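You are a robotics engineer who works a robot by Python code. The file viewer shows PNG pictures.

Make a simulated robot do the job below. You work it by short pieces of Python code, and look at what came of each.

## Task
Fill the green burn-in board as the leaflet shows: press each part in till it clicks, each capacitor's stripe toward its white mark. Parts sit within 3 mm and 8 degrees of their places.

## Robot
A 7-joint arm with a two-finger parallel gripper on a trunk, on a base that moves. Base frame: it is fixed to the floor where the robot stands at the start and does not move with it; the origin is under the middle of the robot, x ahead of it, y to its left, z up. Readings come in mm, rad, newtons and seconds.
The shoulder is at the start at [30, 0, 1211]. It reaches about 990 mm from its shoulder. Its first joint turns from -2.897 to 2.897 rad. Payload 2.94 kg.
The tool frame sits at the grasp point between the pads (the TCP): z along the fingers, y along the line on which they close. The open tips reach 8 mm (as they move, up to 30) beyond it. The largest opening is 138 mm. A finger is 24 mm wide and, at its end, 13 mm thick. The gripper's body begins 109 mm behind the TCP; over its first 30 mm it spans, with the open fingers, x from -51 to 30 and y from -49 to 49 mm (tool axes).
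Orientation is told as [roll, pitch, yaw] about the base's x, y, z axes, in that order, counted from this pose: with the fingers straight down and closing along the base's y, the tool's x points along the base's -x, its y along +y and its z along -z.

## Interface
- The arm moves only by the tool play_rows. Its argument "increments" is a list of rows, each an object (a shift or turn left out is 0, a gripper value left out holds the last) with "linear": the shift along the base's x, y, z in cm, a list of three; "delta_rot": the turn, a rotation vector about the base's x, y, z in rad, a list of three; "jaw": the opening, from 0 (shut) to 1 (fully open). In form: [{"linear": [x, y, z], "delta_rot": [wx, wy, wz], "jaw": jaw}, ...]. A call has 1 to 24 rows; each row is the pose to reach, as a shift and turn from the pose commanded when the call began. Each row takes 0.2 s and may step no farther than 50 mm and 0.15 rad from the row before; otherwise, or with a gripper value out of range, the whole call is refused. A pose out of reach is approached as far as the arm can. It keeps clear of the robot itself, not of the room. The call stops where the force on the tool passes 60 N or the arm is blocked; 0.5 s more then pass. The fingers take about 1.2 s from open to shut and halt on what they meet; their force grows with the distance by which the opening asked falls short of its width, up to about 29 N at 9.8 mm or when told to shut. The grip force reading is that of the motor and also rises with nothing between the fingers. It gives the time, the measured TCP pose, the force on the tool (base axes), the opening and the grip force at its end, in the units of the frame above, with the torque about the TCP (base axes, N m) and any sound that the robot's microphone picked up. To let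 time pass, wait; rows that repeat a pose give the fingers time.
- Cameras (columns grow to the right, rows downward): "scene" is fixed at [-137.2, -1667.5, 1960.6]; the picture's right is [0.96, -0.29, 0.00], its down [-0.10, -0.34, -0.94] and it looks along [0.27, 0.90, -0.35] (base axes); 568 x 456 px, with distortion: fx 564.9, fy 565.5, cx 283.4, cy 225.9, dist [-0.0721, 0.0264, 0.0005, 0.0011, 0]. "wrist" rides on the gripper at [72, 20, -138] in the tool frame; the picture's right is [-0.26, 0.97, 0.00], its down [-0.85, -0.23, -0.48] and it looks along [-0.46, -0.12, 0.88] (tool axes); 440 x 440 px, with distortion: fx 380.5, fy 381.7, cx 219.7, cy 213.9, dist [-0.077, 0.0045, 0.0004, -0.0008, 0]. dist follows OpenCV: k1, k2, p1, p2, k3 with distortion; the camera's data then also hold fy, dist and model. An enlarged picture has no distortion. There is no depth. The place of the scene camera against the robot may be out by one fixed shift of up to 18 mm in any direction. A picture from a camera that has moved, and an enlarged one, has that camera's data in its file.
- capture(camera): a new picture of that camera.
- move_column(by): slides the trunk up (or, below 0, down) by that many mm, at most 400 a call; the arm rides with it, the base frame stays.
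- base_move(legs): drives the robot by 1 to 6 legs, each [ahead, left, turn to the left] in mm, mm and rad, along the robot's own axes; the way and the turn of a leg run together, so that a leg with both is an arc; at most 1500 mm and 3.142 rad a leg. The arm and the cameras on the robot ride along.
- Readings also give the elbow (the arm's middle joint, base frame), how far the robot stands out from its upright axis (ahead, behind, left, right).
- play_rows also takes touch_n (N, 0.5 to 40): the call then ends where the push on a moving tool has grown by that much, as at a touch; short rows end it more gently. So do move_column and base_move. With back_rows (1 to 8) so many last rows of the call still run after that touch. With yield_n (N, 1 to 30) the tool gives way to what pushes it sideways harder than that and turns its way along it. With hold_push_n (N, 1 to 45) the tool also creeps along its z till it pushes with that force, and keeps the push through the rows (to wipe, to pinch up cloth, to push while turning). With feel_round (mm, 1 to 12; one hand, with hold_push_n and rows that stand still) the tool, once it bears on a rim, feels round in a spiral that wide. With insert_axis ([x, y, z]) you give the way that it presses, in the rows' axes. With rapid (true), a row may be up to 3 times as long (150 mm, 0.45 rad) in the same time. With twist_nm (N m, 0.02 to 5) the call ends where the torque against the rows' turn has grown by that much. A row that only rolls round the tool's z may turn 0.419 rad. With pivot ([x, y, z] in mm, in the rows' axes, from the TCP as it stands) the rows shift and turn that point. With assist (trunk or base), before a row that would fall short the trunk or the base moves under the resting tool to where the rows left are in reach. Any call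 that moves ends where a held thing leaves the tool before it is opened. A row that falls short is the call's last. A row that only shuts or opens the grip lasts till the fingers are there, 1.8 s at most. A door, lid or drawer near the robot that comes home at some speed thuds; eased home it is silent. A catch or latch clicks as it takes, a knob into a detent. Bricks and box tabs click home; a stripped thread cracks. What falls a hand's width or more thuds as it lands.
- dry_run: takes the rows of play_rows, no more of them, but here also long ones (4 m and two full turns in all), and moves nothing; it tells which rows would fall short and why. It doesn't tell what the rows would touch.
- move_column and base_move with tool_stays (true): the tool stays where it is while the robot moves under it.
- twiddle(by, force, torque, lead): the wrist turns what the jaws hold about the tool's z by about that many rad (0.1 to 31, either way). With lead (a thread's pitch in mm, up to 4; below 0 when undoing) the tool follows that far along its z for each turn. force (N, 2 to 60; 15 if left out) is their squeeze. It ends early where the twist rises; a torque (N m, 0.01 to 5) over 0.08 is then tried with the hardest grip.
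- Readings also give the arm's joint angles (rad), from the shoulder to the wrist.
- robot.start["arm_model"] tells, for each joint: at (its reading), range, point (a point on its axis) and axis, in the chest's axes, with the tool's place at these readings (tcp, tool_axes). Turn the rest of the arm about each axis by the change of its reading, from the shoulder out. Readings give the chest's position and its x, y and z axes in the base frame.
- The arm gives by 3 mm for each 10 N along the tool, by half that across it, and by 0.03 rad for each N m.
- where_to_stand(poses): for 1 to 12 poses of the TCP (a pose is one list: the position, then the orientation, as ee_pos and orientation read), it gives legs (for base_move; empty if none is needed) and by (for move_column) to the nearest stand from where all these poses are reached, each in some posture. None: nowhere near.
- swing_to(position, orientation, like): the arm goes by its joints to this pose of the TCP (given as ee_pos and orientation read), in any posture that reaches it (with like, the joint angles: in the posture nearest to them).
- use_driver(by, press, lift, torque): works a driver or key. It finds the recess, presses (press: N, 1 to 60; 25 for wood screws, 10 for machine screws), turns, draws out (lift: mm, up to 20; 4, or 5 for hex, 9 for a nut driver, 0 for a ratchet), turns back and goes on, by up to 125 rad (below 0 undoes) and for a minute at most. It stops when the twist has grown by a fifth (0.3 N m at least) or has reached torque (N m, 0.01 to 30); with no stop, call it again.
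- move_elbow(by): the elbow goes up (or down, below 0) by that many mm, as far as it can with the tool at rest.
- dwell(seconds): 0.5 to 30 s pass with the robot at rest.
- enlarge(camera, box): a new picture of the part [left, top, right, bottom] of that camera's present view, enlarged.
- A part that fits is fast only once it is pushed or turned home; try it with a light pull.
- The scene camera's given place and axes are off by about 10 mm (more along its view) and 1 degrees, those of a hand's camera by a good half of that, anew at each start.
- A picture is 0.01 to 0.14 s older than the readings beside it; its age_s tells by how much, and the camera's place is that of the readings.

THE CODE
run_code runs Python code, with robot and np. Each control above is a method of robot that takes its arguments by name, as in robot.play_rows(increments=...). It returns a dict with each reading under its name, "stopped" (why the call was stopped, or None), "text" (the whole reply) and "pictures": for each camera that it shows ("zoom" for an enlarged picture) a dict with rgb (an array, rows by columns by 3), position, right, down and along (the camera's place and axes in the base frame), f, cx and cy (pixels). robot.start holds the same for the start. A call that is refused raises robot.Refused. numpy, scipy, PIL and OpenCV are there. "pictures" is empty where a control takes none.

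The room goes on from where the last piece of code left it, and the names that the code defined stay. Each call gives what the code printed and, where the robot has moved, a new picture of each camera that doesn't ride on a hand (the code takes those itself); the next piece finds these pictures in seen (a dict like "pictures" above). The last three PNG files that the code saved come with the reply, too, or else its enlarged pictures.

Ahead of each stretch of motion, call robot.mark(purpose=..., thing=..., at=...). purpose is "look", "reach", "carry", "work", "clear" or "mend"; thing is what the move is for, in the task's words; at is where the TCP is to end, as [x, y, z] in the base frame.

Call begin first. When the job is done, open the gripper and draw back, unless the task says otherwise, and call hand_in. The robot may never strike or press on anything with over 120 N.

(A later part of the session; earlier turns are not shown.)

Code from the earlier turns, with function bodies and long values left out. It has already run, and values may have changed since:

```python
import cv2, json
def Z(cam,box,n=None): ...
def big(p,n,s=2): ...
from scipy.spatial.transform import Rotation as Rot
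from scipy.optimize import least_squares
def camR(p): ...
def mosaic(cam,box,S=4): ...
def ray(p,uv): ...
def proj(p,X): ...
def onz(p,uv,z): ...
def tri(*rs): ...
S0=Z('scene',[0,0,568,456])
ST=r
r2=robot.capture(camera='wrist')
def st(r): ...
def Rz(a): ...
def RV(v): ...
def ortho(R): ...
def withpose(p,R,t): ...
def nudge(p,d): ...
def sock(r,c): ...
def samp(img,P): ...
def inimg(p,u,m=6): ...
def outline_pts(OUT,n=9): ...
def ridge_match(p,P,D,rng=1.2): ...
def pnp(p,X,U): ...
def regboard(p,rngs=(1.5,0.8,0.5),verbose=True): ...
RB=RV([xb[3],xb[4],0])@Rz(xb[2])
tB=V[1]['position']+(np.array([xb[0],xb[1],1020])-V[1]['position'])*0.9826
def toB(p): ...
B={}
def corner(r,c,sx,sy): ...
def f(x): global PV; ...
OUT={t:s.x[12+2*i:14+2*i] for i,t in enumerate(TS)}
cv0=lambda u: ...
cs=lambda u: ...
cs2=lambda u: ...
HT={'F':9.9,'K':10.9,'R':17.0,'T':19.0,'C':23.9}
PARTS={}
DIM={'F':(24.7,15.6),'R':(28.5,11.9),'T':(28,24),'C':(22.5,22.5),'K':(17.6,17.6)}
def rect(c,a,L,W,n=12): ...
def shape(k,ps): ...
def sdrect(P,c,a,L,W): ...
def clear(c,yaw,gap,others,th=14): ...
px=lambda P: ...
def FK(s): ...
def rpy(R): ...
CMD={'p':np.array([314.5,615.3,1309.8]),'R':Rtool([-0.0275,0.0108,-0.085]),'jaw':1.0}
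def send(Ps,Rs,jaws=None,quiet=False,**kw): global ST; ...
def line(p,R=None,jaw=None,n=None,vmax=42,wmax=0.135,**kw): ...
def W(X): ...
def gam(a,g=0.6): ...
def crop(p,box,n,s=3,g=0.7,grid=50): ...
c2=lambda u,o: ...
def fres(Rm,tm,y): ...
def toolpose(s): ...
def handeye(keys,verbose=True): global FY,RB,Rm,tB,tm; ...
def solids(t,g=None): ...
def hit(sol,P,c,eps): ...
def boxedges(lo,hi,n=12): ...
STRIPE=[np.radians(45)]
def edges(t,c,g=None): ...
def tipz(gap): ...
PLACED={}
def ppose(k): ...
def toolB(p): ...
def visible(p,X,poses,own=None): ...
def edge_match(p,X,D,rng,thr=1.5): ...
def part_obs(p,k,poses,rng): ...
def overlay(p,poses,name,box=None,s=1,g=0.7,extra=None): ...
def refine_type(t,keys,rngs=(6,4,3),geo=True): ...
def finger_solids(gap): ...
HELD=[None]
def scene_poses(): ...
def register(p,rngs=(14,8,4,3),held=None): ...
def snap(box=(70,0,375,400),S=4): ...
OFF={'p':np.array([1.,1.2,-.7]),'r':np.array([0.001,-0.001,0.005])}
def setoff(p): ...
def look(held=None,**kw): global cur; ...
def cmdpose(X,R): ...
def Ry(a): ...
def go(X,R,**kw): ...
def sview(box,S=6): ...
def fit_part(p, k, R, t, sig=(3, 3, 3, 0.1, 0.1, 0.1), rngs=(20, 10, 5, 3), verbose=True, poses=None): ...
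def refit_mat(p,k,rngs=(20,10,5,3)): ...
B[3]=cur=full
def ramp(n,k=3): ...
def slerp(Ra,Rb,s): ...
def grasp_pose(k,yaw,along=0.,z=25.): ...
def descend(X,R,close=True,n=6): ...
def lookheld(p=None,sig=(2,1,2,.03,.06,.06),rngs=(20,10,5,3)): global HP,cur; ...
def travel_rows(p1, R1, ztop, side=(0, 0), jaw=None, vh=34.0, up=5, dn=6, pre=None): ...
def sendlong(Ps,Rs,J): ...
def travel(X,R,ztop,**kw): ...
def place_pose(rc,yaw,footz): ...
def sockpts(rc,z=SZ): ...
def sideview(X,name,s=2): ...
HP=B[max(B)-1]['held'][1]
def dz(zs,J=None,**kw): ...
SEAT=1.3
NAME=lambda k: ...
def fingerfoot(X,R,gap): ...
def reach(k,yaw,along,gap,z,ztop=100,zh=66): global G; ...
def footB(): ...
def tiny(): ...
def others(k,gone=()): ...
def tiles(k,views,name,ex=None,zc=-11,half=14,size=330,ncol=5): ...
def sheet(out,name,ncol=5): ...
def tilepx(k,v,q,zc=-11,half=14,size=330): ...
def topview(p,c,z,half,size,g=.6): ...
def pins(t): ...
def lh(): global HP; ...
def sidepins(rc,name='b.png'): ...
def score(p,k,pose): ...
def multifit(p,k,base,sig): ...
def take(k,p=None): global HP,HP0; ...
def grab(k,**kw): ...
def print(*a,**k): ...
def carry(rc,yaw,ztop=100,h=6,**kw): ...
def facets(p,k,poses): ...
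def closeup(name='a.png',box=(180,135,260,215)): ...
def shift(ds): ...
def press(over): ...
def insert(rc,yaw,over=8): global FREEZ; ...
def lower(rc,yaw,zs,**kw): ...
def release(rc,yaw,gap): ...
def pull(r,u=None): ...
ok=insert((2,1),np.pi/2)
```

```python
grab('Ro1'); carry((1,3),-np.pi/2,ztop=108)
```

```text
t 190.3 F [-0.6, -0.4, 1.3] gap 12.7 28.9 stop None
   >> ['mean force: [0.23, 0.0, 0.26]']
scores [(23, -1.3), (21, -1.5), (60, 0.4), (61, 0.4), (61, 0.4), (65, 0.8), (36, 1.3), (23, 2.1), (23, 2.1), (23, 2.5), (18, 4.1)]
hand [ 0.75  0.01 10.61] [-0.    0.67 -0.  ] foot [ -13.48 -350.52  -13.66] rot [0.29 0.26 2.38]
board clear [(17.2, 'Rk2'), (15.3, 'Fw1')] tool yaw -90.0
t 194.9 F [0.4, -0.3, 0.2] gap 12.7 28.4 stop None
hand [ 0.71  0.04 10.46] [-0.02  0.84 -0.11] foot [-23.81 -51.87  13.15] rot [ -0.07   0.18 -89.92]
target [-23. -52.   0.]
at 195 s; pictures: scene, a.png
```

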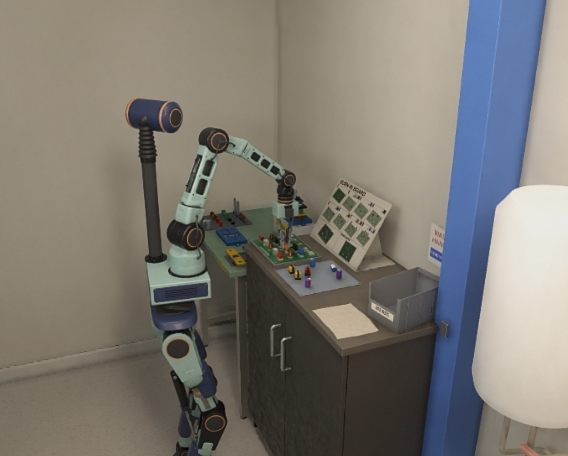

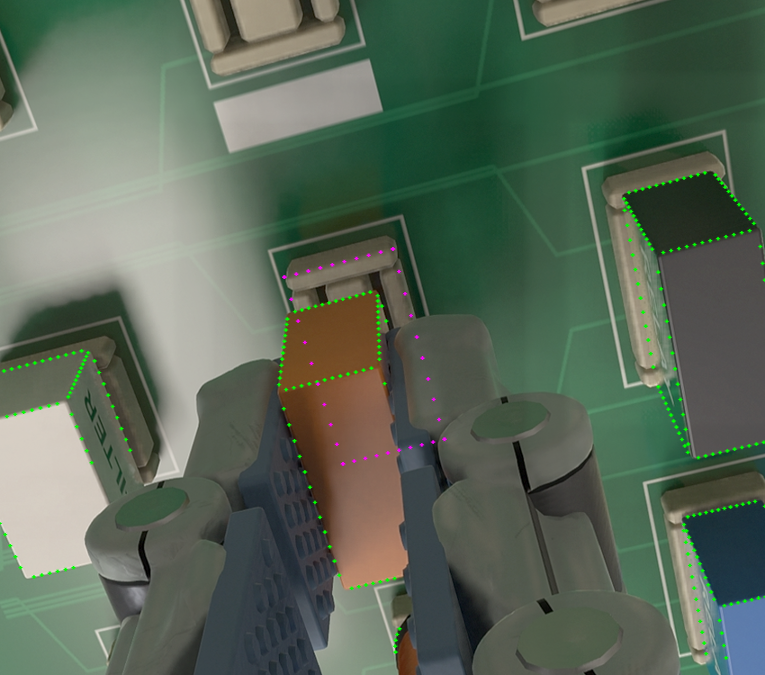

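```python
ok=insert((1,3),-np.pi/2)
if ok:
    release((1,3),-np.pi/2,22)
    reach('Ty2',PARTS['Ty2'][2]-np.pi,0,32,28,zh=60,ztop=102)
```

```text
t 196.1 F [-1.0, -0.4, 5.9] gap 12.7 28.9 stop None
hand [ 0.72  0.04 10.45] [-0.02  0.83 -0.14] foot [-22.8  -51.22   6.05] rot [  0.01   0.22 -90.45]
t 197.3 F [-2.5, -1.0, 18.1] gap 12.7 29.0 stop None
   >> ['heard: snap']
hand [ 0.71  0.03 10.46] [-0.02  0.84 -0.12] foot [-22.81 -51.6    1.06] rot [  0.15   0.22 -90.42]
t 198.0 F [-0.3, 1.9, -2.9] gap 12.7 28.9 stop None
hand [ 0.75  0.04 10.45] [-0.02  0.78 -0.12] foot [-22.83 -51.6    1.13] rot [  0.04   0.19 -90.4 ]
HOLDS 0.047659191661978184
open 21.6 [0.5, -0.2, 0.1] None None
t 201.8 F [-0.4, -0.7, -0.9] gap 31.8 0.1 stop None
clear [(18.4, 'Tr'), (30.3, 'Ty1')]
at 202 s; pictures: scene, a.png
```

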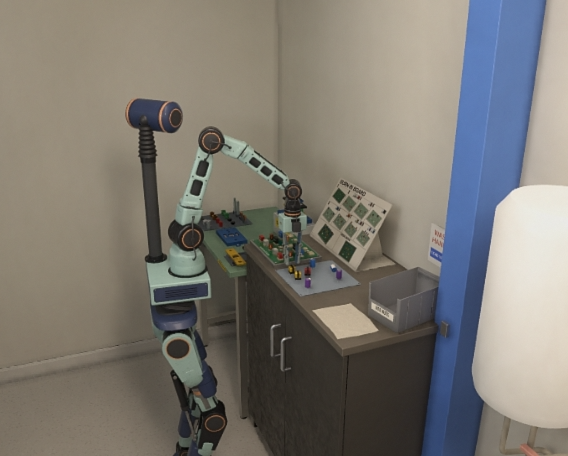

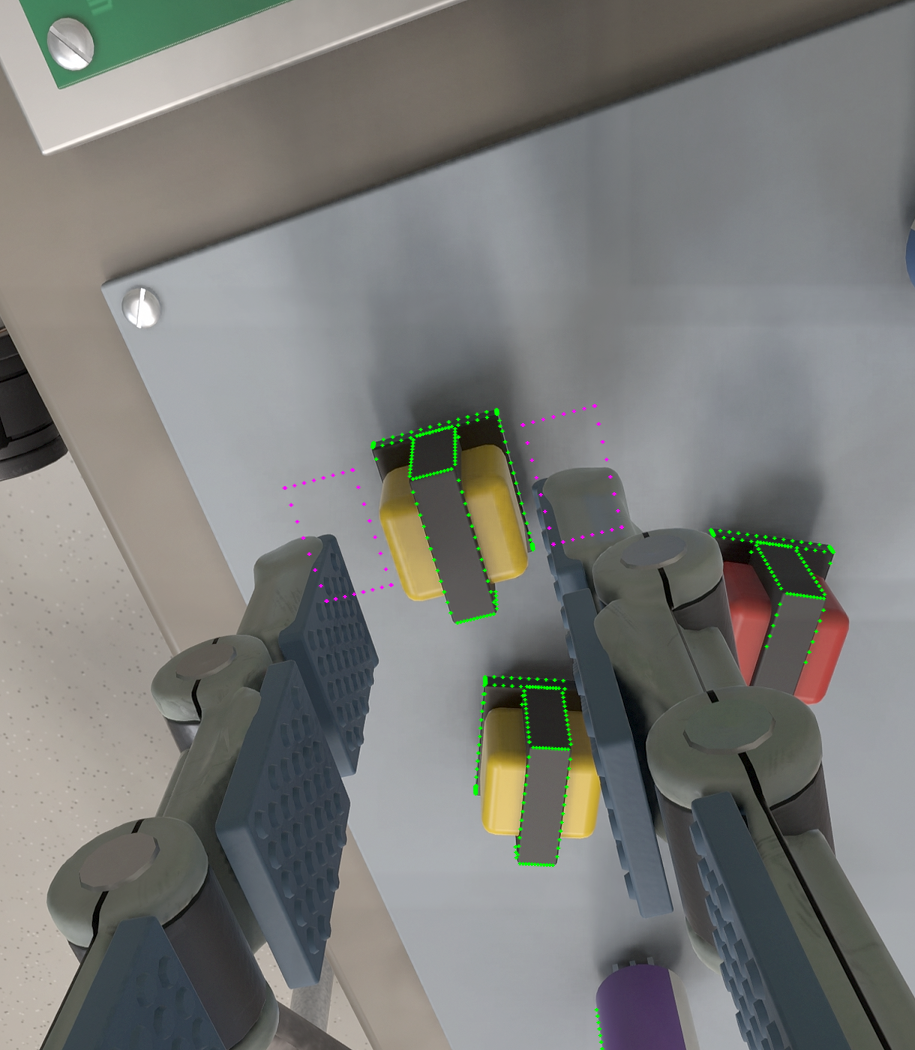

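```python
DIM['T']=(28,23.5); grab('Ty2'); carry((2,2),np.pi/2,ztop=108)
```

```text
t 203.9 F [-0.7, 0.2, 0.3] gap 23.5 28.6 stop None
   >> ['mean force: [-0.22, 0.18, -0.01]']
scores [(49, -2.0), (44, -1.1), (53, -0.4), (57, 0.3), (115, 1.0), (115, 1.0), (114, 1.0), (57, 2.3), (59, 2.3), (42, 2.9), (36, 4.4)]
hand [ 1.04  0.03 10.79] [ -0.31  -0.79 179.74] foot [ -66.5 -220.1  -14. ] rot [-0.31 -0.39 87.  ]
board clear [(26.6, 'Rk2'), (26.4, 'Rk2')] tool yaw -90.0
t 207.6 F [-0.1, -0.6, -0.6] gap 23.5 29.6 stop None
hand [ 0.93 -0.04 10.87] [ -0.34  -0.73 179.82] foot [22.96  0.53 12.95] rot [ 0.07  0.18 89.93]
target [23.  0.  0.]
at 208 s; pictures: scene, a.png
```

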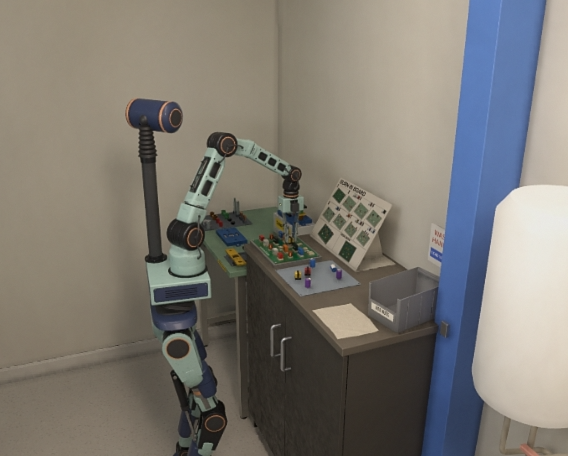

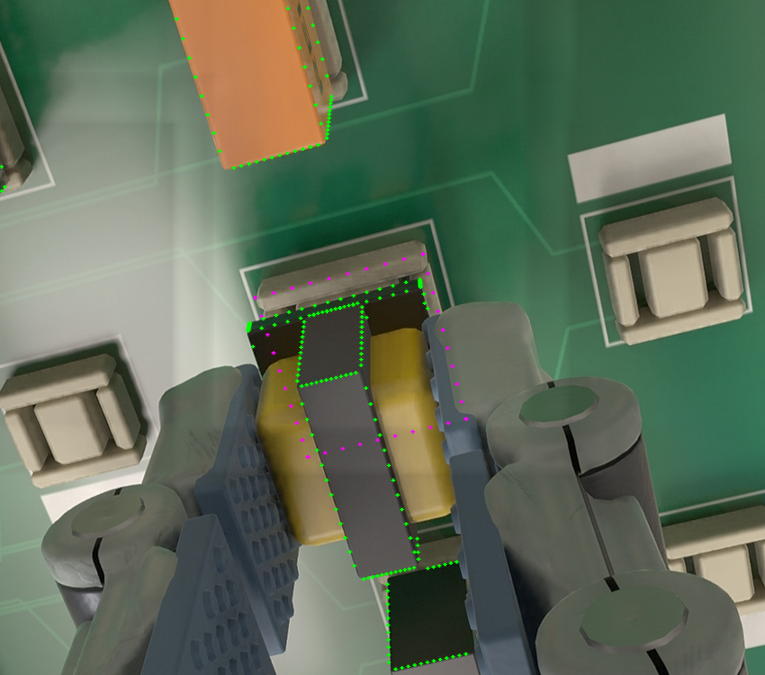

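```python
ok=insert((2,2),np.pi/2)
if ok:
    release((2,2),np.pi/2,32)
    reach('Tr',PARTS['Tr'][2]-np.pi,0,32,28,zh=60,ztop=104)
print('table corner',tri(ray(S0,(227,274)),ray(r2['pictures']['wrist'],(241,39))))
```

```text
t 208.9 F [0.8, 1.9, 0.2] gap 23.5 28.8 stop None
hand [ 1.   -0.08 10.89] [ -0.33  -0.86 179.41] foot [22.84  0.17  2.96] rot [ 0.03 -0.04 89.54]
t 210.0 F [-0.5, 2.6, 17.2] gap 23.5 28.8 stop None
   >> ['heard: snap']
hand [ 0.88 -0.01 10.55] [ -0.36  -0.79 179.77] foot [23.19  0.3   1.8 ] rot [-0.24 -0.36 89.84]
t 210.7 F [0.3, 1.1, -2.4] gap 23.5 29.3 stop None
hand [ 0.85 -0.03 10.59] [ -0.37  -0.77 179.73] foot [23.16  0.25  1.76] rot [-0.16 -0.27 89.79]
HOLDS 0.007644891294404488
open 31.9 [-0.7, -0.9, 0.4] None None
t 214.9 F [0.4, 0.5, 0.8] gap 31.9 0.1 stop None
reg [ 0.68 -0.83 -0.43] [ 5.75 12.04  0.83] {}
clear [(43.5, 'Ty1'), (11.1, 'Ty1')]
table corner (array([281.83, 645.05, 835.26]), [np.float64(3.244718621285052), np.float64(3.244718621285043)])
at 215 s; pictures: scene, a.png
```

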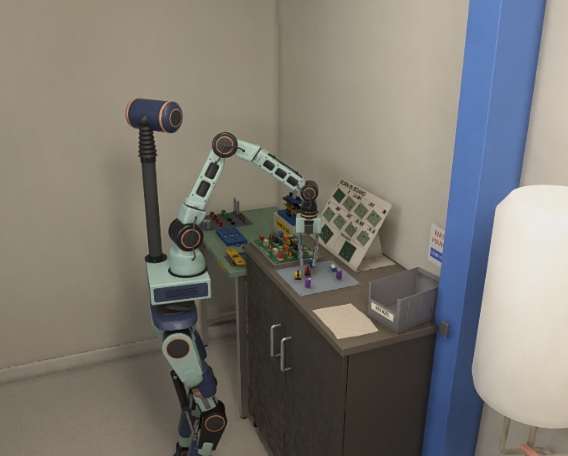

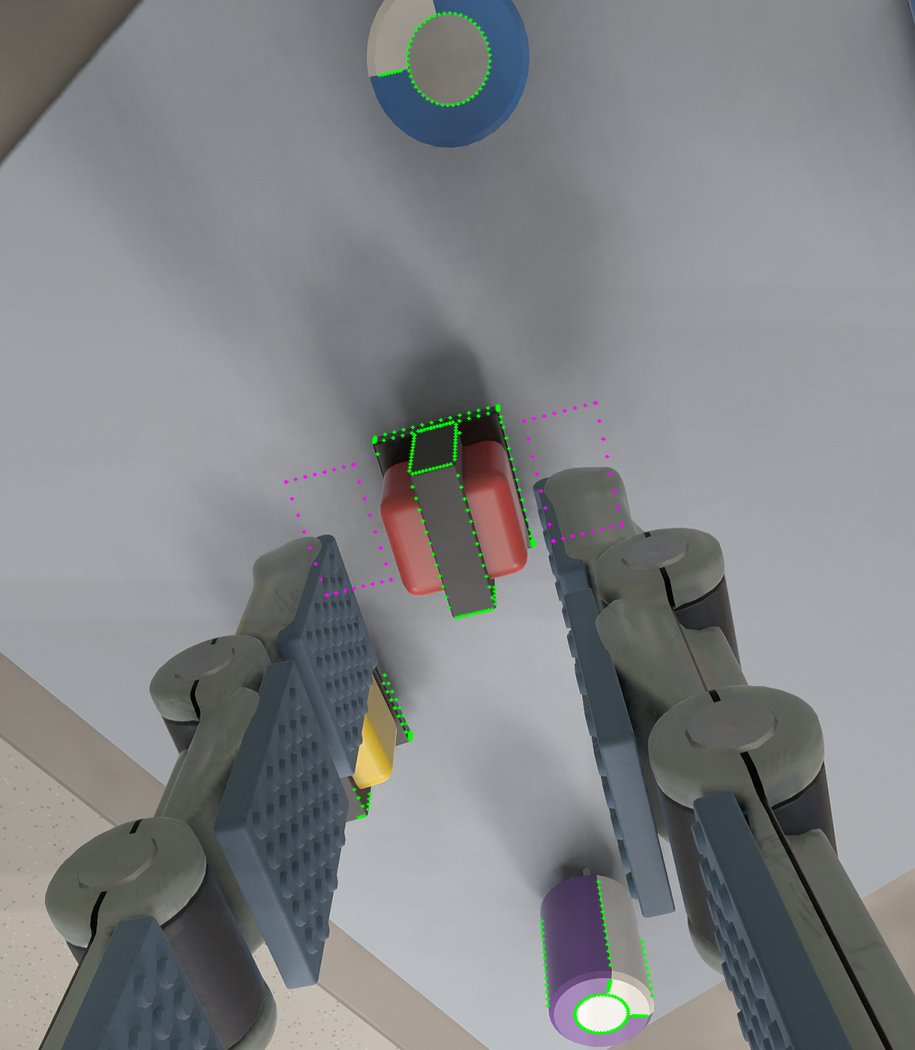

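```python
SKIP={'Cb2'}
def register(p,rngs=(14,8,4,3),held=None):
    p0=p; tw,Rw=toolpose(p['st']); tp_,Rp_=RB.T@(tw-tB),RB.T@Rw; t0,R0_=toolB(p0); Pb,Db,_=outline_pts(OUT,13)
    d=np.r_[t0-tp_,Rot.from_matrix(R0_@Rp_.T).as_rotvec()]
    def cam(d):
        R=RV(d[3:])@Rp_; return withpose(p0,R@Rm,tp_+d[:3]+R@tm)
    for rng in rngs:
        poses=scene_poses(); ks=[k for k in poses if k not in SKIP]
        if held is not None:
            t,R=toolB(p); poses[HELD[0]]=(R@held[0],R@held[1]+t)
        X=[];U=[];N=[];I=[]
        for k in ks:
            idx,u,n,c=part_obs(p,k,poses,rng); X.append(edges(k[0],c)[0][idx]@poses[k][0].T+poses[k][1]); U.append(u); N.append(n); I+=[k]*len(u)
        vis=visible(p,Pb,poses)
        if vis.sum()>0:
            ok,u,n=ridge_match(p,Pb[vis],Db[vis],rng*0.14); X.append(Pb[vis][ok]); U.append(u[ok]); N.append(n[ok]); I+=['board']*int(ok.sum())
        X,U,N,I=np.concatenate(X),np.concatenate(U),np.concatenate(N),np.array(I)
        if len(X)==0: print('no features'); return p
        w=np.where(I=='board',1.,0.25); fs=max(rng/5,1.)
        def f(d): return ((proj(cam(d),X)-U)*N).sum(1)
        def g(d):
            e=f(d); return np.r_[w*np.sign(e)*fs*np.sqrt(np.log1p((e/fs)**2)),d[:3]/1.,d[3:]/.0012]
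        d=least_squares(g,d,x_scale=[1,1,1,.005,.005,.005]).x; p=cam(d)
    e=np.abs(f(d)); print('reg d',d[:3],d[3:]*1e3,{str(k):(int((I==k).sum()),round(float(np.median(e[I==k])),1)) for k in sorted(set(I))})
    return p
look(); refit_mat(cur,'Tr',(6,4,3)); G=grasp_pose('Tr',PARTS['Tr'][2]-np.pi,0,28); print(toolB(cur)[0],G[0])
grab('Tr'); carry((3,4),np.pi/2,ztop=108)
```

```text
reg [ 0. -0. -0.] [-0. -0.  0.] {'Cb1': (18, 1.9), 'Cp1': (87, 2.5), 'Ty1': (37, 1.5)}
[ -18.17 -259.25   61.1 ] [ -17.94 -259.56   28.  ]
t 217.1 F [-0.3, 0.4, -0.1] gap 23.3 29.1 stop None
   >> ['mean force: [0.36, 0.4, -0.13]']
scores [(36, -4.1), (33, -3.7), (43, -2.7), (36, -2.6), (54, -1.5), (54, -1.4), (112, -0.3), (124, -0.2), (123, -0.1), (69, 1.2), (68, 1.2)]
hand [-0.15 -0.12  8.58] [  -0.49   -0.98 -179.68] foot [ -18.08 -257.61  -13.69] rot [-0.41 -1.01 63.53]
board clear [(55.3, 'Rb1'), (12.0, 'Rb1')] tool yaw -90.0
t 220.5 F [0.4, -0.7, 0.0] gap 23.3 28.9 stop None
reg [ 0. -0. -0.] [-0. -0. -0.] {'Cb1': (86, 2.4), 'Rk2': (45, 1.5), 'board': (96, 4.0)}
hand [-0.28 -0.18  8.7 ] [  -0.46   -0.94 -179.49] foot [  69.19 -103.07   12.57] rot [-0.17  0.04 90.33]
target [  69. -104.    0.]
at 221 s; pictures: scene, a.png
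```

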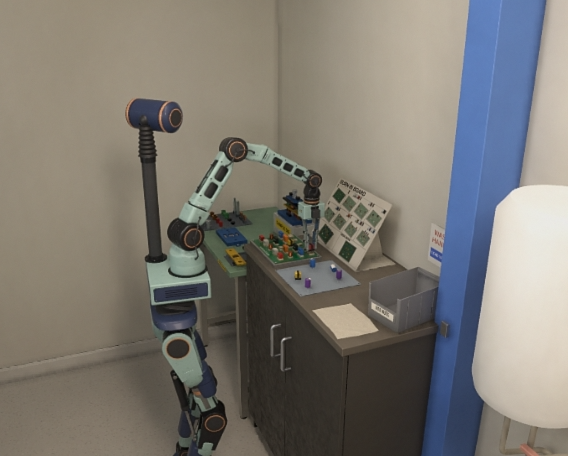

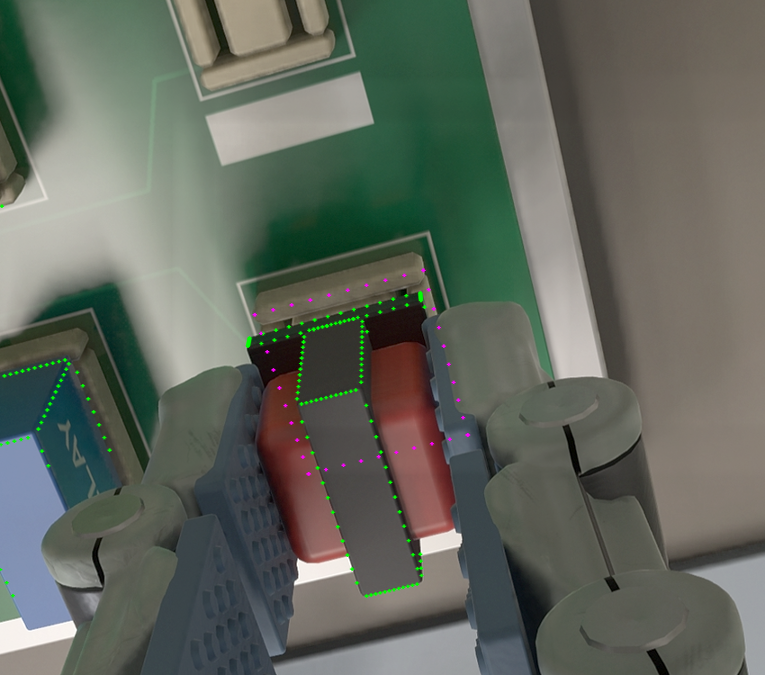

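```python
def register(p,rngs=(14,8,4,3),held=None):
    p0=p; tw,Rw=toolpose(p['st']); tp_,Rp_=RB.T@(tw-tB),RB.T@Rw; t0,R0_=toolB(p0); Pb,Db,_=outline_pts(OUT,13)
    d=np.r_[t0-tp_,Rot.from_matrix(R0_@Rp_.T).as_rotvec()]
    def cam(d):
        R=RV(d[3:])@Rp_; return withpose(p0,R@Rm,tp_+d[:3]+R@tm)
    for rng in rngs:
        poses=scene_poses(); ks=[k for k in poses if k not in SKIP]
        if held is not None:
            t,R=toolB(p); poses[HELD[0]]=(R@held[0],R@held[1]+t)
        X=[];U=[];N=[];I=[]
        for k in ks:
            idx,u,n,c=part_obs(p,k,poses,rng); X.append(edges(k[0],c)[0][idx]@poses[k][0].T+poses[k][1]); U.append(u); N.append(n); I+=[k]*len(u)
        vis=visible(p,Pb,poses)
        if vis.sum()>0:
            ok,u,n=ridge_match(p,Pb[vis],Db[vis],rng*0.14); X.append(Pb[vis][ok]); U.append(u[ok]); N.append(n[ok]); I+=['board']*int(ok.sum())
        X,U,N,I=np.concatenate(X),np.concatenate(U),np.concatenate(N),np.array(I)
        if len(X)==0: print('no features'); return p
        w=np.where(I=='board',1.,0.25); fs=max(rng/5,1.)
        def f(d): return ((proj(cam(d),X)-U)*N).sum(1)
        def g(d):
            e=f(d); return np.r_[w*np.sign(e)*fs*np.sqrt(np.log1p((e/fs)**2)),d[:3]/1.,d[3:]/.0015]
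        d=d+least_squares(lambda x:g(d+x),np.zeros(6),x_scale=[1,1,1,.005,.005,.005]).x; p=cam(d)
    e=np.abs(f(d)); print('reg d',d[:3],d[3:]*1e3,{str(k):(int((I==k).sum()),round(float(np.median(e[I==k])),1)) for k in sorted(set(I))})
    return p
QUIET=False
take('Tr',B[max(B)-1]); lh()
QUIET=True
```

```text
reg d [-0.16 -1.47 -0.23] [ 0.29  0.09 -0.43] {'Cb1': (54, 0.3), 'Cp1': (83, 0.3), 'Ty1': (17, 2.2)}
scores [(43, -2.6), (38, -2.5), (54, -1.4), (61, -0.9), (115, -0.1), (124, -0.1), (123, -0.1), (67, 1.3), (67, 1.3), (50, 2.5), (47, 2.7)]
reg d [-0.16 -1.47 -0.23] [ 0.29  0.09 -0.43] {'Cb1': (54, 0.3), 'Cp1': (83, 0.3), 'Ty1': (17, 2.2)}
tool in B [ -18.52 -259.41   26.43] rpy deg [  -0.1     0.04 -116.81] off [ 67.81 165.61  27.06] [-16.99   8.49 464.48]
fit Tr d [-0. -0.  0.] [-0.02  0.03 -0.  ] n 138 med 0.36 p90 0.9
in hand: top [-0.09 -0.09  8.45] rot [  -0.49   -0.96 -179.66] | in B: top [ -18.65 -259.43   17.99] foot [ -18.21 -259.04  -13.79] rot [-0.39 -0.99 63.53]
reg d [ 0.36 -0.57  0.04] [-1.32  1.03 -1.54] {'Cb1': (92, 0.4), 'K2': (10, 0.4), 'Rb1': (70, 0.7), 'Rk2': (75, 1.0), 'Ty2': (11, 2.7), 'board': (99, 0.3)}
tool in B [  69.69 -103.18   53.08] rpy deg [ -0.34  -1.06 -90.26] off [-1.43  0.13  0.27] [0.93 2.67 1.18]
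fit Tr d [-0.16 -0.08  0.15] [ 0.01 -0.   -0.19] n 138 med 0.54 p90 2.02
in hand: top [-0.24 -0.16  8.59] rot [  -0.46   -0.92 -179.47] | in B: top [  69.47 -103.58   44.5 ] foot [  69.53 -103.65   12.72] rot [-0.11  0.13 90.26]
at 221 s; pictures: a.png
```

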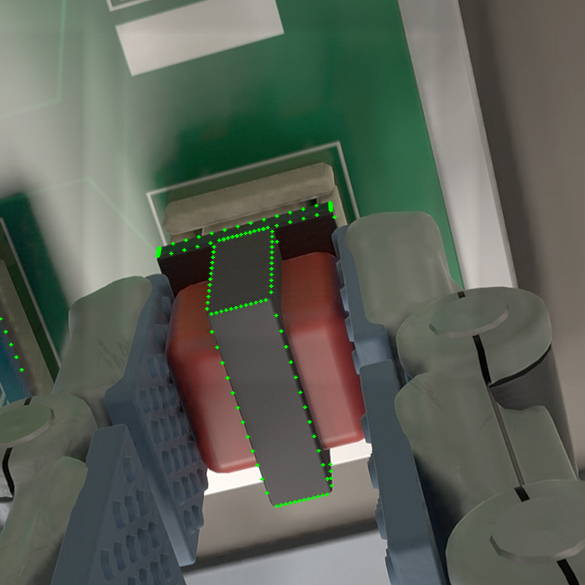

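```python
ok=insert((3,4),np.pi/2,over=6)
if ok:
    release((3,4),np.pi/2,32)
    reach('Ty1',PARTS['Ty1'][2]-np.pi,0,32,28,zh=60,ztop=104)
```

```text
t 221.8 F [2.7, 0.3, 0.2] gap 23.3 28.4 stop None
hand [-0.24 -0.15  8.6 ] [  -0.55   -0.89 -179.49] foot [  68.85 -104.06    3.98] rot [-0.01 -0.04 89.79]
t 222.8 F [-0.5, 1.1, 12.8] gap 23.3 28.9 stop None
   >> ['heard: snap']
hand [-0.37 -0.23  8.56] [  -0.61   -0.97 -179.59] foot [  69.02 -103.94    1.14] rot [-0.2  -0.37 89.74]
t 223.5 F [2.0, -0.2, -4.5] gap 23.3 28.7 stop None
hand [-0.38 -0.22  8.56] [  -0.6    -0.98 -179.58] foot [  69.   -103.96    1.12] rot [-0.13 -0.34 89.74]
HOLDS -0.010031356417471216
open 32.2 [-0.3, 0.3, 0.2] None None
t 227.9 F [-0.1, 0.3, 0.2] gap 32.2 0.0 stop None
clear [(51.1, 'Cp1'), (68.0, 'Cp1')]
at 228 s; pictures: scene, a.png
```

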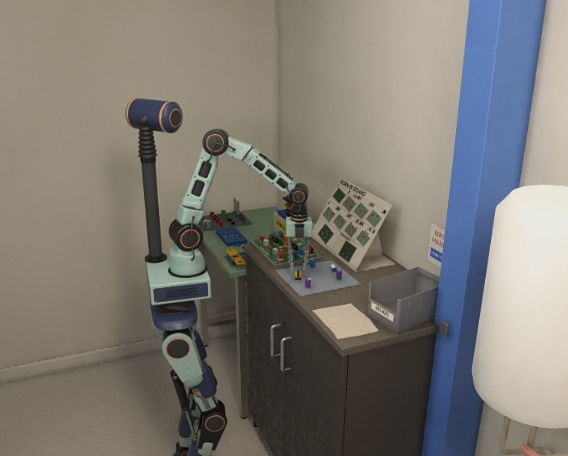

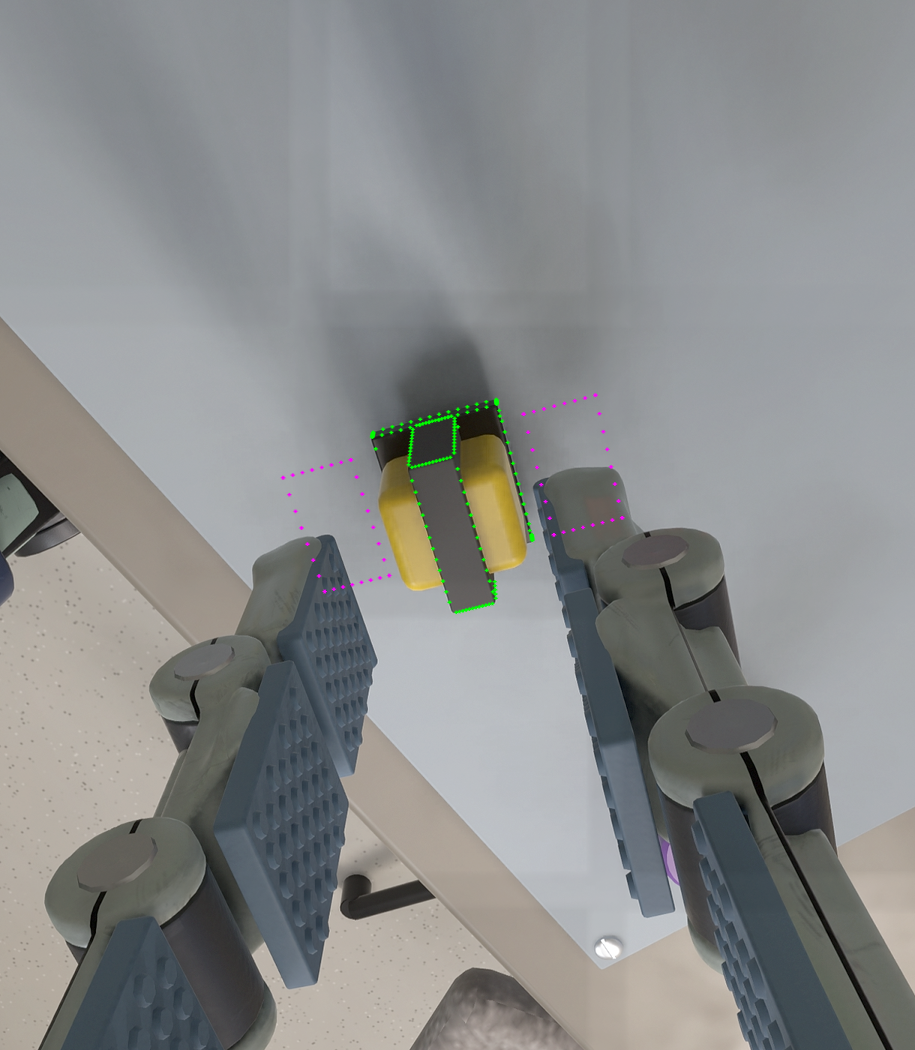

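```python
def take(k,p=None):
    global HP,HP0
    HELD[0]=k; p=snap() if p is None else p; Rp,tp=ppose(k)
    for i in range(2):
        t,R=toolB(p); HP=(R.T@Rp,R.T@(tp-t))
        if i==0: p=register(p,held=HP)
    print('prior',HP[1])
    HP0=HP=multifit(p,k,HP,(1,.5,.3,.005,.005,.03))
    lookheld(p=p,sig=(.1,.1,.05,.001,.001,1e-5),rngs=(3,))
grab('Ty1'); carry((3,0),np.pi/2,ztop=110)
```

```text
t 230.0 F [0.4, -0.6, -0.2] gap 23.2 28.8 stop None
   >> ['mean force: [0.28, -0.22, -0.12]']
no features
prior [-2.65 -1.19 10.99]
scores [(31, -5.6), (39, -4.3), (49, -4.2), (60, -3.6), (103, -3.0), (116, -2.7), (117, -2.7), (60, -1.4), (53, -1.2), (37, -0.1), (34, 0.1)]
no features
hand [-2.69  0.02 10.79] [ -0.07  -0.91 179.9 ] foot [ -66.07 -277.74  -13.58] rot [-0.44 -0.94 68.12]
board clear [(55.1, 'Rb2'), (11.9, 'Rb2')] tool yaw -90.0
t 234.7 F [-0.1, -0.4, 0.4] gap 23.2 28.8 stop None
reg [ 0.35 -0.77  0.5 ] [ 0.82  0.69 -0.94] {'Rk2': (30, 1.7)}
hand [-2.81 -0.04 10.7 ] [ -0.04  -0.79 179.98] foot [ 68.68 104.51  12.77] rot [ 0.01 -0.29 89.93]
target [ 69. 104.   0.]
at 235 s; pictures: scene, a.png
```

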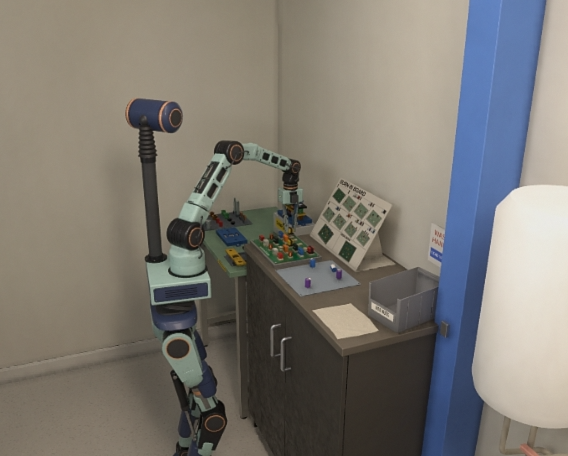

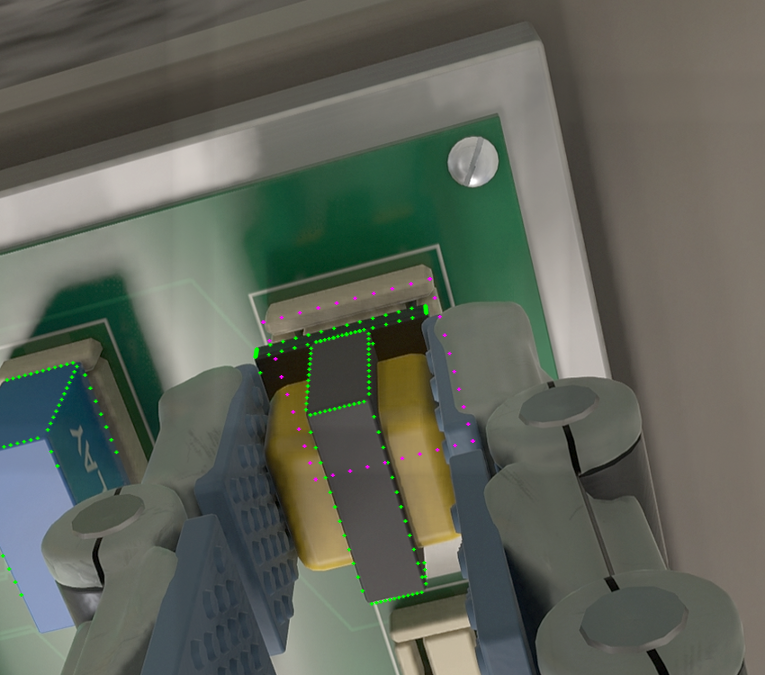

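```python
ok=insert((3,0),np.pi/2,over=6)
keys=[v for v in B if v<3 or ('held' not in B[v] and toolB(B[v])[0][1]<-150 and B[v]['st']['t']<210)]
for v in B: B[v]['mat']=[k for k in B[v]['mat'] if k!='Cb2']
refine_type('C',keys,rngs=(4,3)); print(np.degrees(STRIPE))
S2=sview([270,235,365,311]); views=[('S2',S2)]+[(str(v),B[v]) for v in keys]
out=[]
for k in('Cp1','Cp2','Cb1'):
    R,t=ppose(k); vs=[(l,p) for l,p in views if l=='S2' or visible(p,pins('C')@R.T+t,{a:(Rz(PARTS[a][2]),np.r_[PARTS[a][:2],HT[a[0]]]) for a in p['mat']},k).sum()>0]
    out+=tiles(k,vs,'',ex=pins('C')@R.T+t,size=280)[:4]
sheet(out,'a.png',4)
```

```text
t 236.2 F [0.2, -0.3, -1.1] gap 23.2 28.6 stop None
reg [ 0.65 -0.19  0.68] [ 0.03  0.52 -0.17] {'Rk2': (16, 1.6)}
hand [-2.85 -0.05 10.93] [  -0.07   -0.87 -179.99] foot [ 68.9  104.23   3.12] rot [ 0.21  0.07 89.94]
t 237.2 F [-1.1, -0.8, 10.1] gap 23.2 28.9 stop None
   >> ['heard: snap']
hand [-2.99 -0.1  10.88] [ -0.2   -0.96 179.92] foot [ 69.08 104.09   1.3 ] rot [-0.19 -0.35 89.83]
t 237.9 F [-0.7, -0.2, -4.9] gap 23.2 28.9 stop None
hand [-3.   -0.1  10.87] [ -0.19  -0.98 179.91] foot [ 69.06 104.07   1.29] rot [-0.15 -0.33 89.83]
HOLDS -0.015431417919813839
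C top 24.21 [11.02  5.55 32.36] n 2344 med 0.29 {'Cp1': [-64.15, -358.81, -1.74], 'Cp2': [79.08, -337.09, 70.58], 'Cb1': [30.74, -204.32, 106.92]}
[42.41]
at 238 s; pictures: scene, a.png
```

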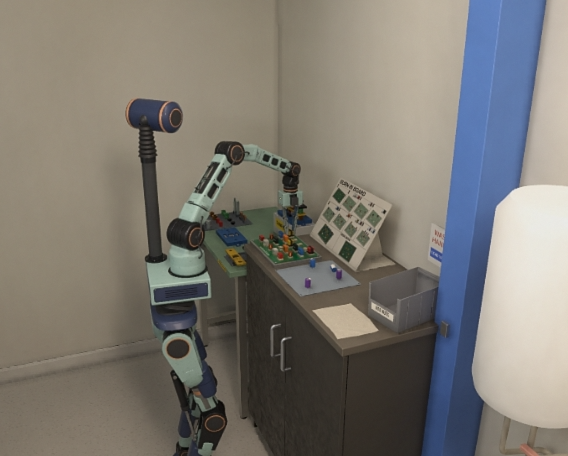

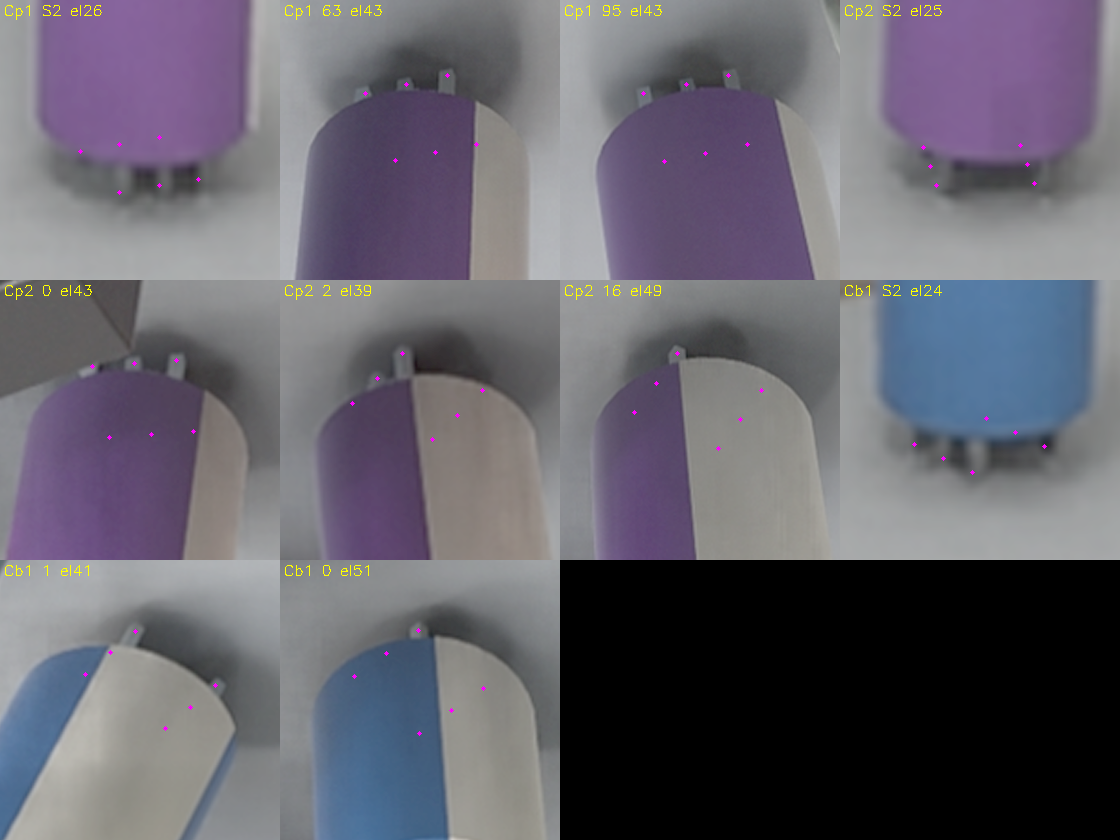

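```python
def lying(x):
    zc=np.array([np.cos(x[2]),np.sin(x[2]),0]); xc=np.array([0,0,1.]); return np.c_[xc,np.cross(zc,xc),zc]@Rz(x[3]),np.array([x[0],x[1],x[4]])
vs=[v for v in keys if v>8 and inimg(B[v],proj(B[v],[96,-262,-3]),30)]; print(vs)
def fit_lying(x0,ps,rngs=(16,10,6,4,3)):
    x=np.array(x0,float)
    for rng in rngs:
        O=[(p,part_obs(p,'Cb2',{'Cb2':lying(x)},rng)) for p in ps]
        def f(d):
            R,t=lying(x+d); return np.r_[np.concatenate([((proj(p,edges('C',c)[0][idx]@R.T+t)-u)*n).sum(1) for p,(idx,u,n,c) in O]),(x[4]+d[4]+2.7)/.2]
        s=least_squares(f,np.zeros(5),loss='cauchy',f_scale=max(1,rng/5),x_scale=[1,1,.05,.05,1]); x=x+s.x
    return x,np.exp(-.5*(s.fun/1.2)**2).sum()
res=[fit_lying([99.7+dx,-245.3,np.radians(az),np.radians(ro),-2.7],[B[v] for v in vs]) for dx in(0,1.2) for az in(74,78) for ro in(-8,0,8)]
print([int(r[1]) for r in res]); XL=max(res,key=lambda r:r[1])[0]; print(XL,np.degrees(XL[2:4])); PLACED['Cb2']=lying(XL)
out=[]
for p in [B[v] for v in vs][-3:]+[dict(S2,st=ST)]:
    u=proj(p,[96,-262,-3]); h=int(30*p['f']/((np.array([96,-262,-3])-p['position'])@p['along'])); s=170/h; M=np.array([[s,0,170-s*u[0]],[0,s,170-s*u[1]]]); a=gam(cv2.warpAffine(p['rgb'],M,(340,340),flags=cv2.INTER_CUBIC),.7)
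    R,t=PLACED['Cb2']; c=(p['position']-t)@R; P=edges('C',c)[0]; P=P[~(hit(solids('C')[0],P,c,.12)|hit(solids('C')[1],P,c,.12))]
    for q in proj(p,np.r_[P,pins('C')]@R.T+t)*s+M[:,2]: cv2.circle(a,(int(q[0]),int(q[1])),1,(0,255,0),-1)
    out.append(a)
sheet(out,'a.png',4)
def lean_grasp(th=np.radians(45),depth=21.,floor=2.0):
    R,t=PLACED['Cb2']; ax=R[:,2]; up=np.array([0,0,1.]); z=-up*np.cos(th)-ax*np.sin(th); x=ax*np.cos(th)-up*np.sin(th); Rg=np.c_[x,np.cross(z,x),z]
    tip=t-ax*depth; tip[2]=-13.7+floor+12.2*np.sin(th); return tip-z*29.0,Rg
GL=lean_grasp(); HPl=(GL[1].T@PLACED['Cb2'][0],GL[1].T@(PLACED['Cb2'][1]-GL[0])); print(GL,HPl)
Rp=Rz(np.pi/2); RL=Rp@HPl[0].T; XLp=sock(3,2)+[0,0,39.3]-RL@HPl[1]; print(XLp,RL)
for X,R in (GL,(XLp,RL)): print('cam corners',(np.array([[88,8,-130],[88,35,-130],[100,21,-154],[30,49,-109],[30,-49,-109],[-51,0,-109],[0,0,-272]])@R.T+X).round().tolist())
def row(X,R):
    p,R=cmdpose(X,R); return {'linear':((p-CMD['p'])/10).tolist(),'delta_rot':Rot.from_matrix(R@CMD['R'].T).as_rotvec().tolist()}
mid=[row(GL[0]+(XLp-GL[0])*s*[1,1,0]+[0,0,90],GL[1]@Rz(-np.pi*s)) for s in(.25,.5,.75)]
print(robot.dry_run(increments=[row(toolB(cur)[0]+[0,0,60],toolB(cur)[1]),row(GL[0]+[0,0,90],GL[1]),row(*GL),row(GL[0]+[0,0,90],GL[1])]+mid+[row(XLp+[0,0,60],RL),row(XLp,RL)])['text'])
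```

```text
[9, 16, 23, 47, 53, 69]
[228, 228, 228, 228, 228, 228, 228, 228, 228, 228, 228, 149]
[  99.78 -245.58    1.3    -0.16   -3.09] [74.4  -8.94]
(array([  99.65, -246.06,   17.43]), array([[ 0.19,  0.96, -0.19],
       [ 0.68, -0.27, -0.68],
       [-0.71,  0.  , -0.71]])) (array([[-0.7 , -0.11,  0.71],
       [-0.16,  0.99,  0.  ],
       [-0.7 , -0.11, -0.71]]), array([14.86,  0.  , 14.16]))
[65.81 20.28 38.81] [[ 0.11 -0.99  0.11]
 [-0.7  -0.16 -0.7 ]
 [ 0.71  0.   -0.71]]
cam corners [[149.0, -100.0, 47.0], [175.0, -107.0, 47.0], [168.0, -79.0, 56.0], [173.0, -165.0, 73.0], [79.0, -138.0, 73.0], [111.0, -207.0, 131.0], [151.0, -61.0, 210.0]]
cam corners [[53.0, 48.0, 193.0], [27.0, 44.0, 193.0], [39.0, 55.0, 218.0], [9.0, 68.0, 137.0], [106.0, 83.0, 137.0], [48.0, 132.0, 80.0], [36.0, 210.0, 231.0]]
would fall short: row 8, 9 (row 8: joint 7 at its end (1 is at the shoulder); short by 13.0 mm and 1.03 rad; another posture of the arm reaches the last pose; with assist the robot looks for a place from which the rows are in reach)
at 238 s; pictures: scene, a.png
```

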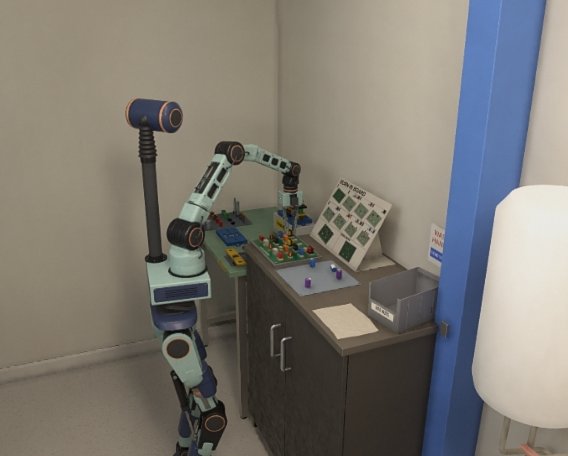

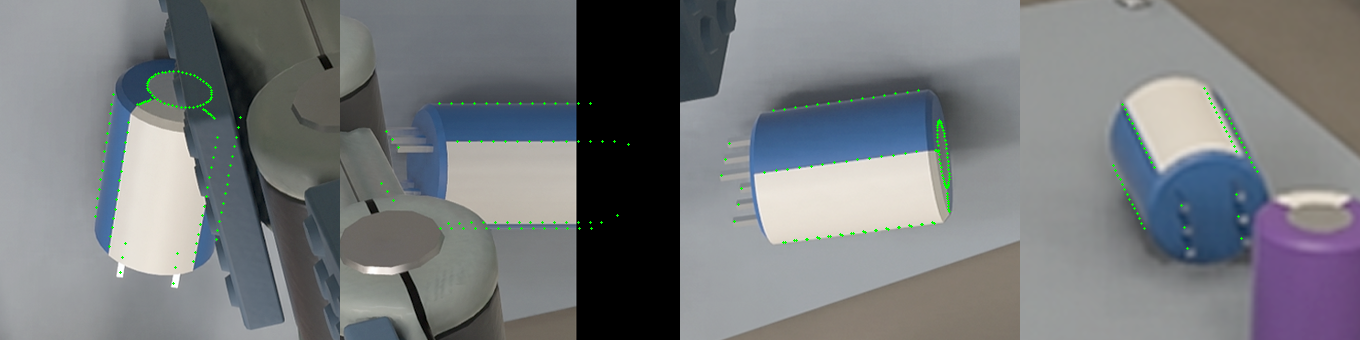

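```python
def FKq(q): return FK({'joint angles':q,'chest axes':ST['chest axes'],'chest position':ST['chest position']})
def IK(q,p,R):
    q=np.array(q,float)
    for it in range(30):
        a,Ra=FKq(q); e=np.r_[(p-a)/300,Rot.from_matrix(R@Ra.T).as_rotvec()]
        if np.abs(e).max()<1e-4: break
        J=np.array([np.r_[(FKq(q+d)[0]-a)/300,Rot.from_matrix(FKq(q+d)[1]@Ra.T).as_rotvec()]/1e-4 for d in np.eye(7)*1e-4]).T
        q+=np.clip(np.linalg.pinv(J)@e,-.2,.2)
    return q
def follow(q,poses):
    p0,R_=FKq(q)
    for X,R in poses:
        p1,R1=cmdpose(X,R)
        for s in np.linspace(.2,1,5): q=IK(q,p0+(p1-p0)*s,slerp(R_,R1,s))
        p0,R_=p1,R1; print(q)
    return q
print(ST['joint angles'],ST["joints allow a turn about the tool's z of"])
path=[(GL[0]+[0,0,90],GL[1]),GL]+[(GL[0]+(XLp-GL[0])*s*[1,1,0]+[0,0,90],GL[1]@Rz(-np.pi*s)) for s in(.25,.5,.75)]+[(XLp+[0,0,60],RL),(XLp,RL)]
follow(ST['joint angles'],path)
print([np.round(row(*a)['delta_rot'],2).tolist() for a in path])
```

```text
[-0.663, 0.675, -0.19, 1.36, 0.12, 1.122, 1.911] [1.571, -5.585]
[-0.54  0.85 -0.56  1.21 -0.36  1.4   1.92]
[-0.54  0.96 -0.53  1.27 -0.34  1.26  2.02]
[-0.55  0.82 -0.36  1.19 -0.46  1.51  1.29]
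[-0.55  0.83 -0.18  1.13 -0.53  1.64  0.63]
[-0.56  0.88 -0.01  1.02 -0.59  1.77 -0.05]
[-0.6   0.76  0.2   1.29 -0.81  1.58 -0.88]
[-0.61  0.84  0.19  1.33 -0.83  1.49 -0.8 ]
[[-0.78, 0.01, -0.26], [-0.78, 0.01, -0.26], [-0.72, 0.32, 0.48], [-0.58, 0.62, 1.22], [-0.34, 0.9, 1.95], [0.23, -1.17, -2.75], [0.23, -1.17, -2.75]]
at 238 s; pictures: none, as the robot has not moved
```

```python
rows=[row(toolB(cur)[0]+[0,0,60],toolB(cur)[1])]+[row(*a) for a in path]
for r_ in rows[-2:]:
    v=np.array(r_['delta_rot']); r_['delta_rot']=(v*(1-2*np.pi/np.linalg.norm(v))).tolist()
txt=robot.dry_run(increments=rows)['text']; print(txt)
if 'row' not in txt.split('short')[-1] or 'none' in txt.lower() or 'all' in txt.split()[:3]:
    release((3,0),np.pi/2,33); SKIP.clear()
    robot.mark(purpose='mend',thing='blue capacitor',at=W(GL[0]).round().tolist())
    r=travel(GL[0]+[0,0,30],GL[1],110,dn=6,vh=32)
    look(); print(toolB(cur)[0],GL[0])
    overlay(cur,scene_poses(),'a.png',[0,0,1220,1400],0.75,extra=fingerfoot(*GL,ST['finger_gap']))
    p=Z('scene',[285,205,385,285]); big(p,'b.png',1.5)
```

```text
every row is in reach
at 238 s; pictures: scene
```

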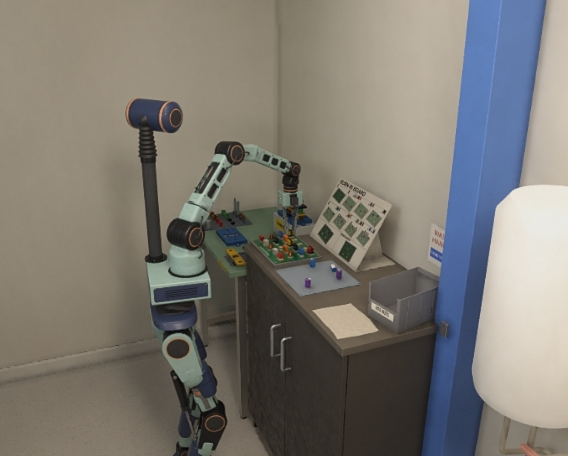

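```python
release((3,0),np.pi/2,32); SKIP.clear()
robot.mark(purpose='mend',thing='blue capacitor',at=W(GL[0]).round().tolist())
r=travel(GL[0]+[0,0,28],GL[1],110,dn=7,vh=32)
look(); print(toolB(cur)[0],GL[0],np.degrees(Rot.from_matrix(toolB(cur)[1]@GL[1].T).as_rotvec()))
overlay(cur,scene_poses(),'a.png',[0,0,1220,1400],0.75,extra=fingerfoot(*GL,ST['finger_gap']))
p=Z('scene',[285,205,385,285]); big(p,'b.png',1.5)
```

```text
open 32.0 [-0.7, 0.0, -0.3] None None
t 244.0 F [0.0, 0.1, 0.7] gap 32.0 0.1 stop None
[ 100.24 -243.93   45.93] [  99.65 -246.06   17.43] [ 0.36 -0.2  -0.08]
at 244 s; pictures: scene, a.png, b.png
```

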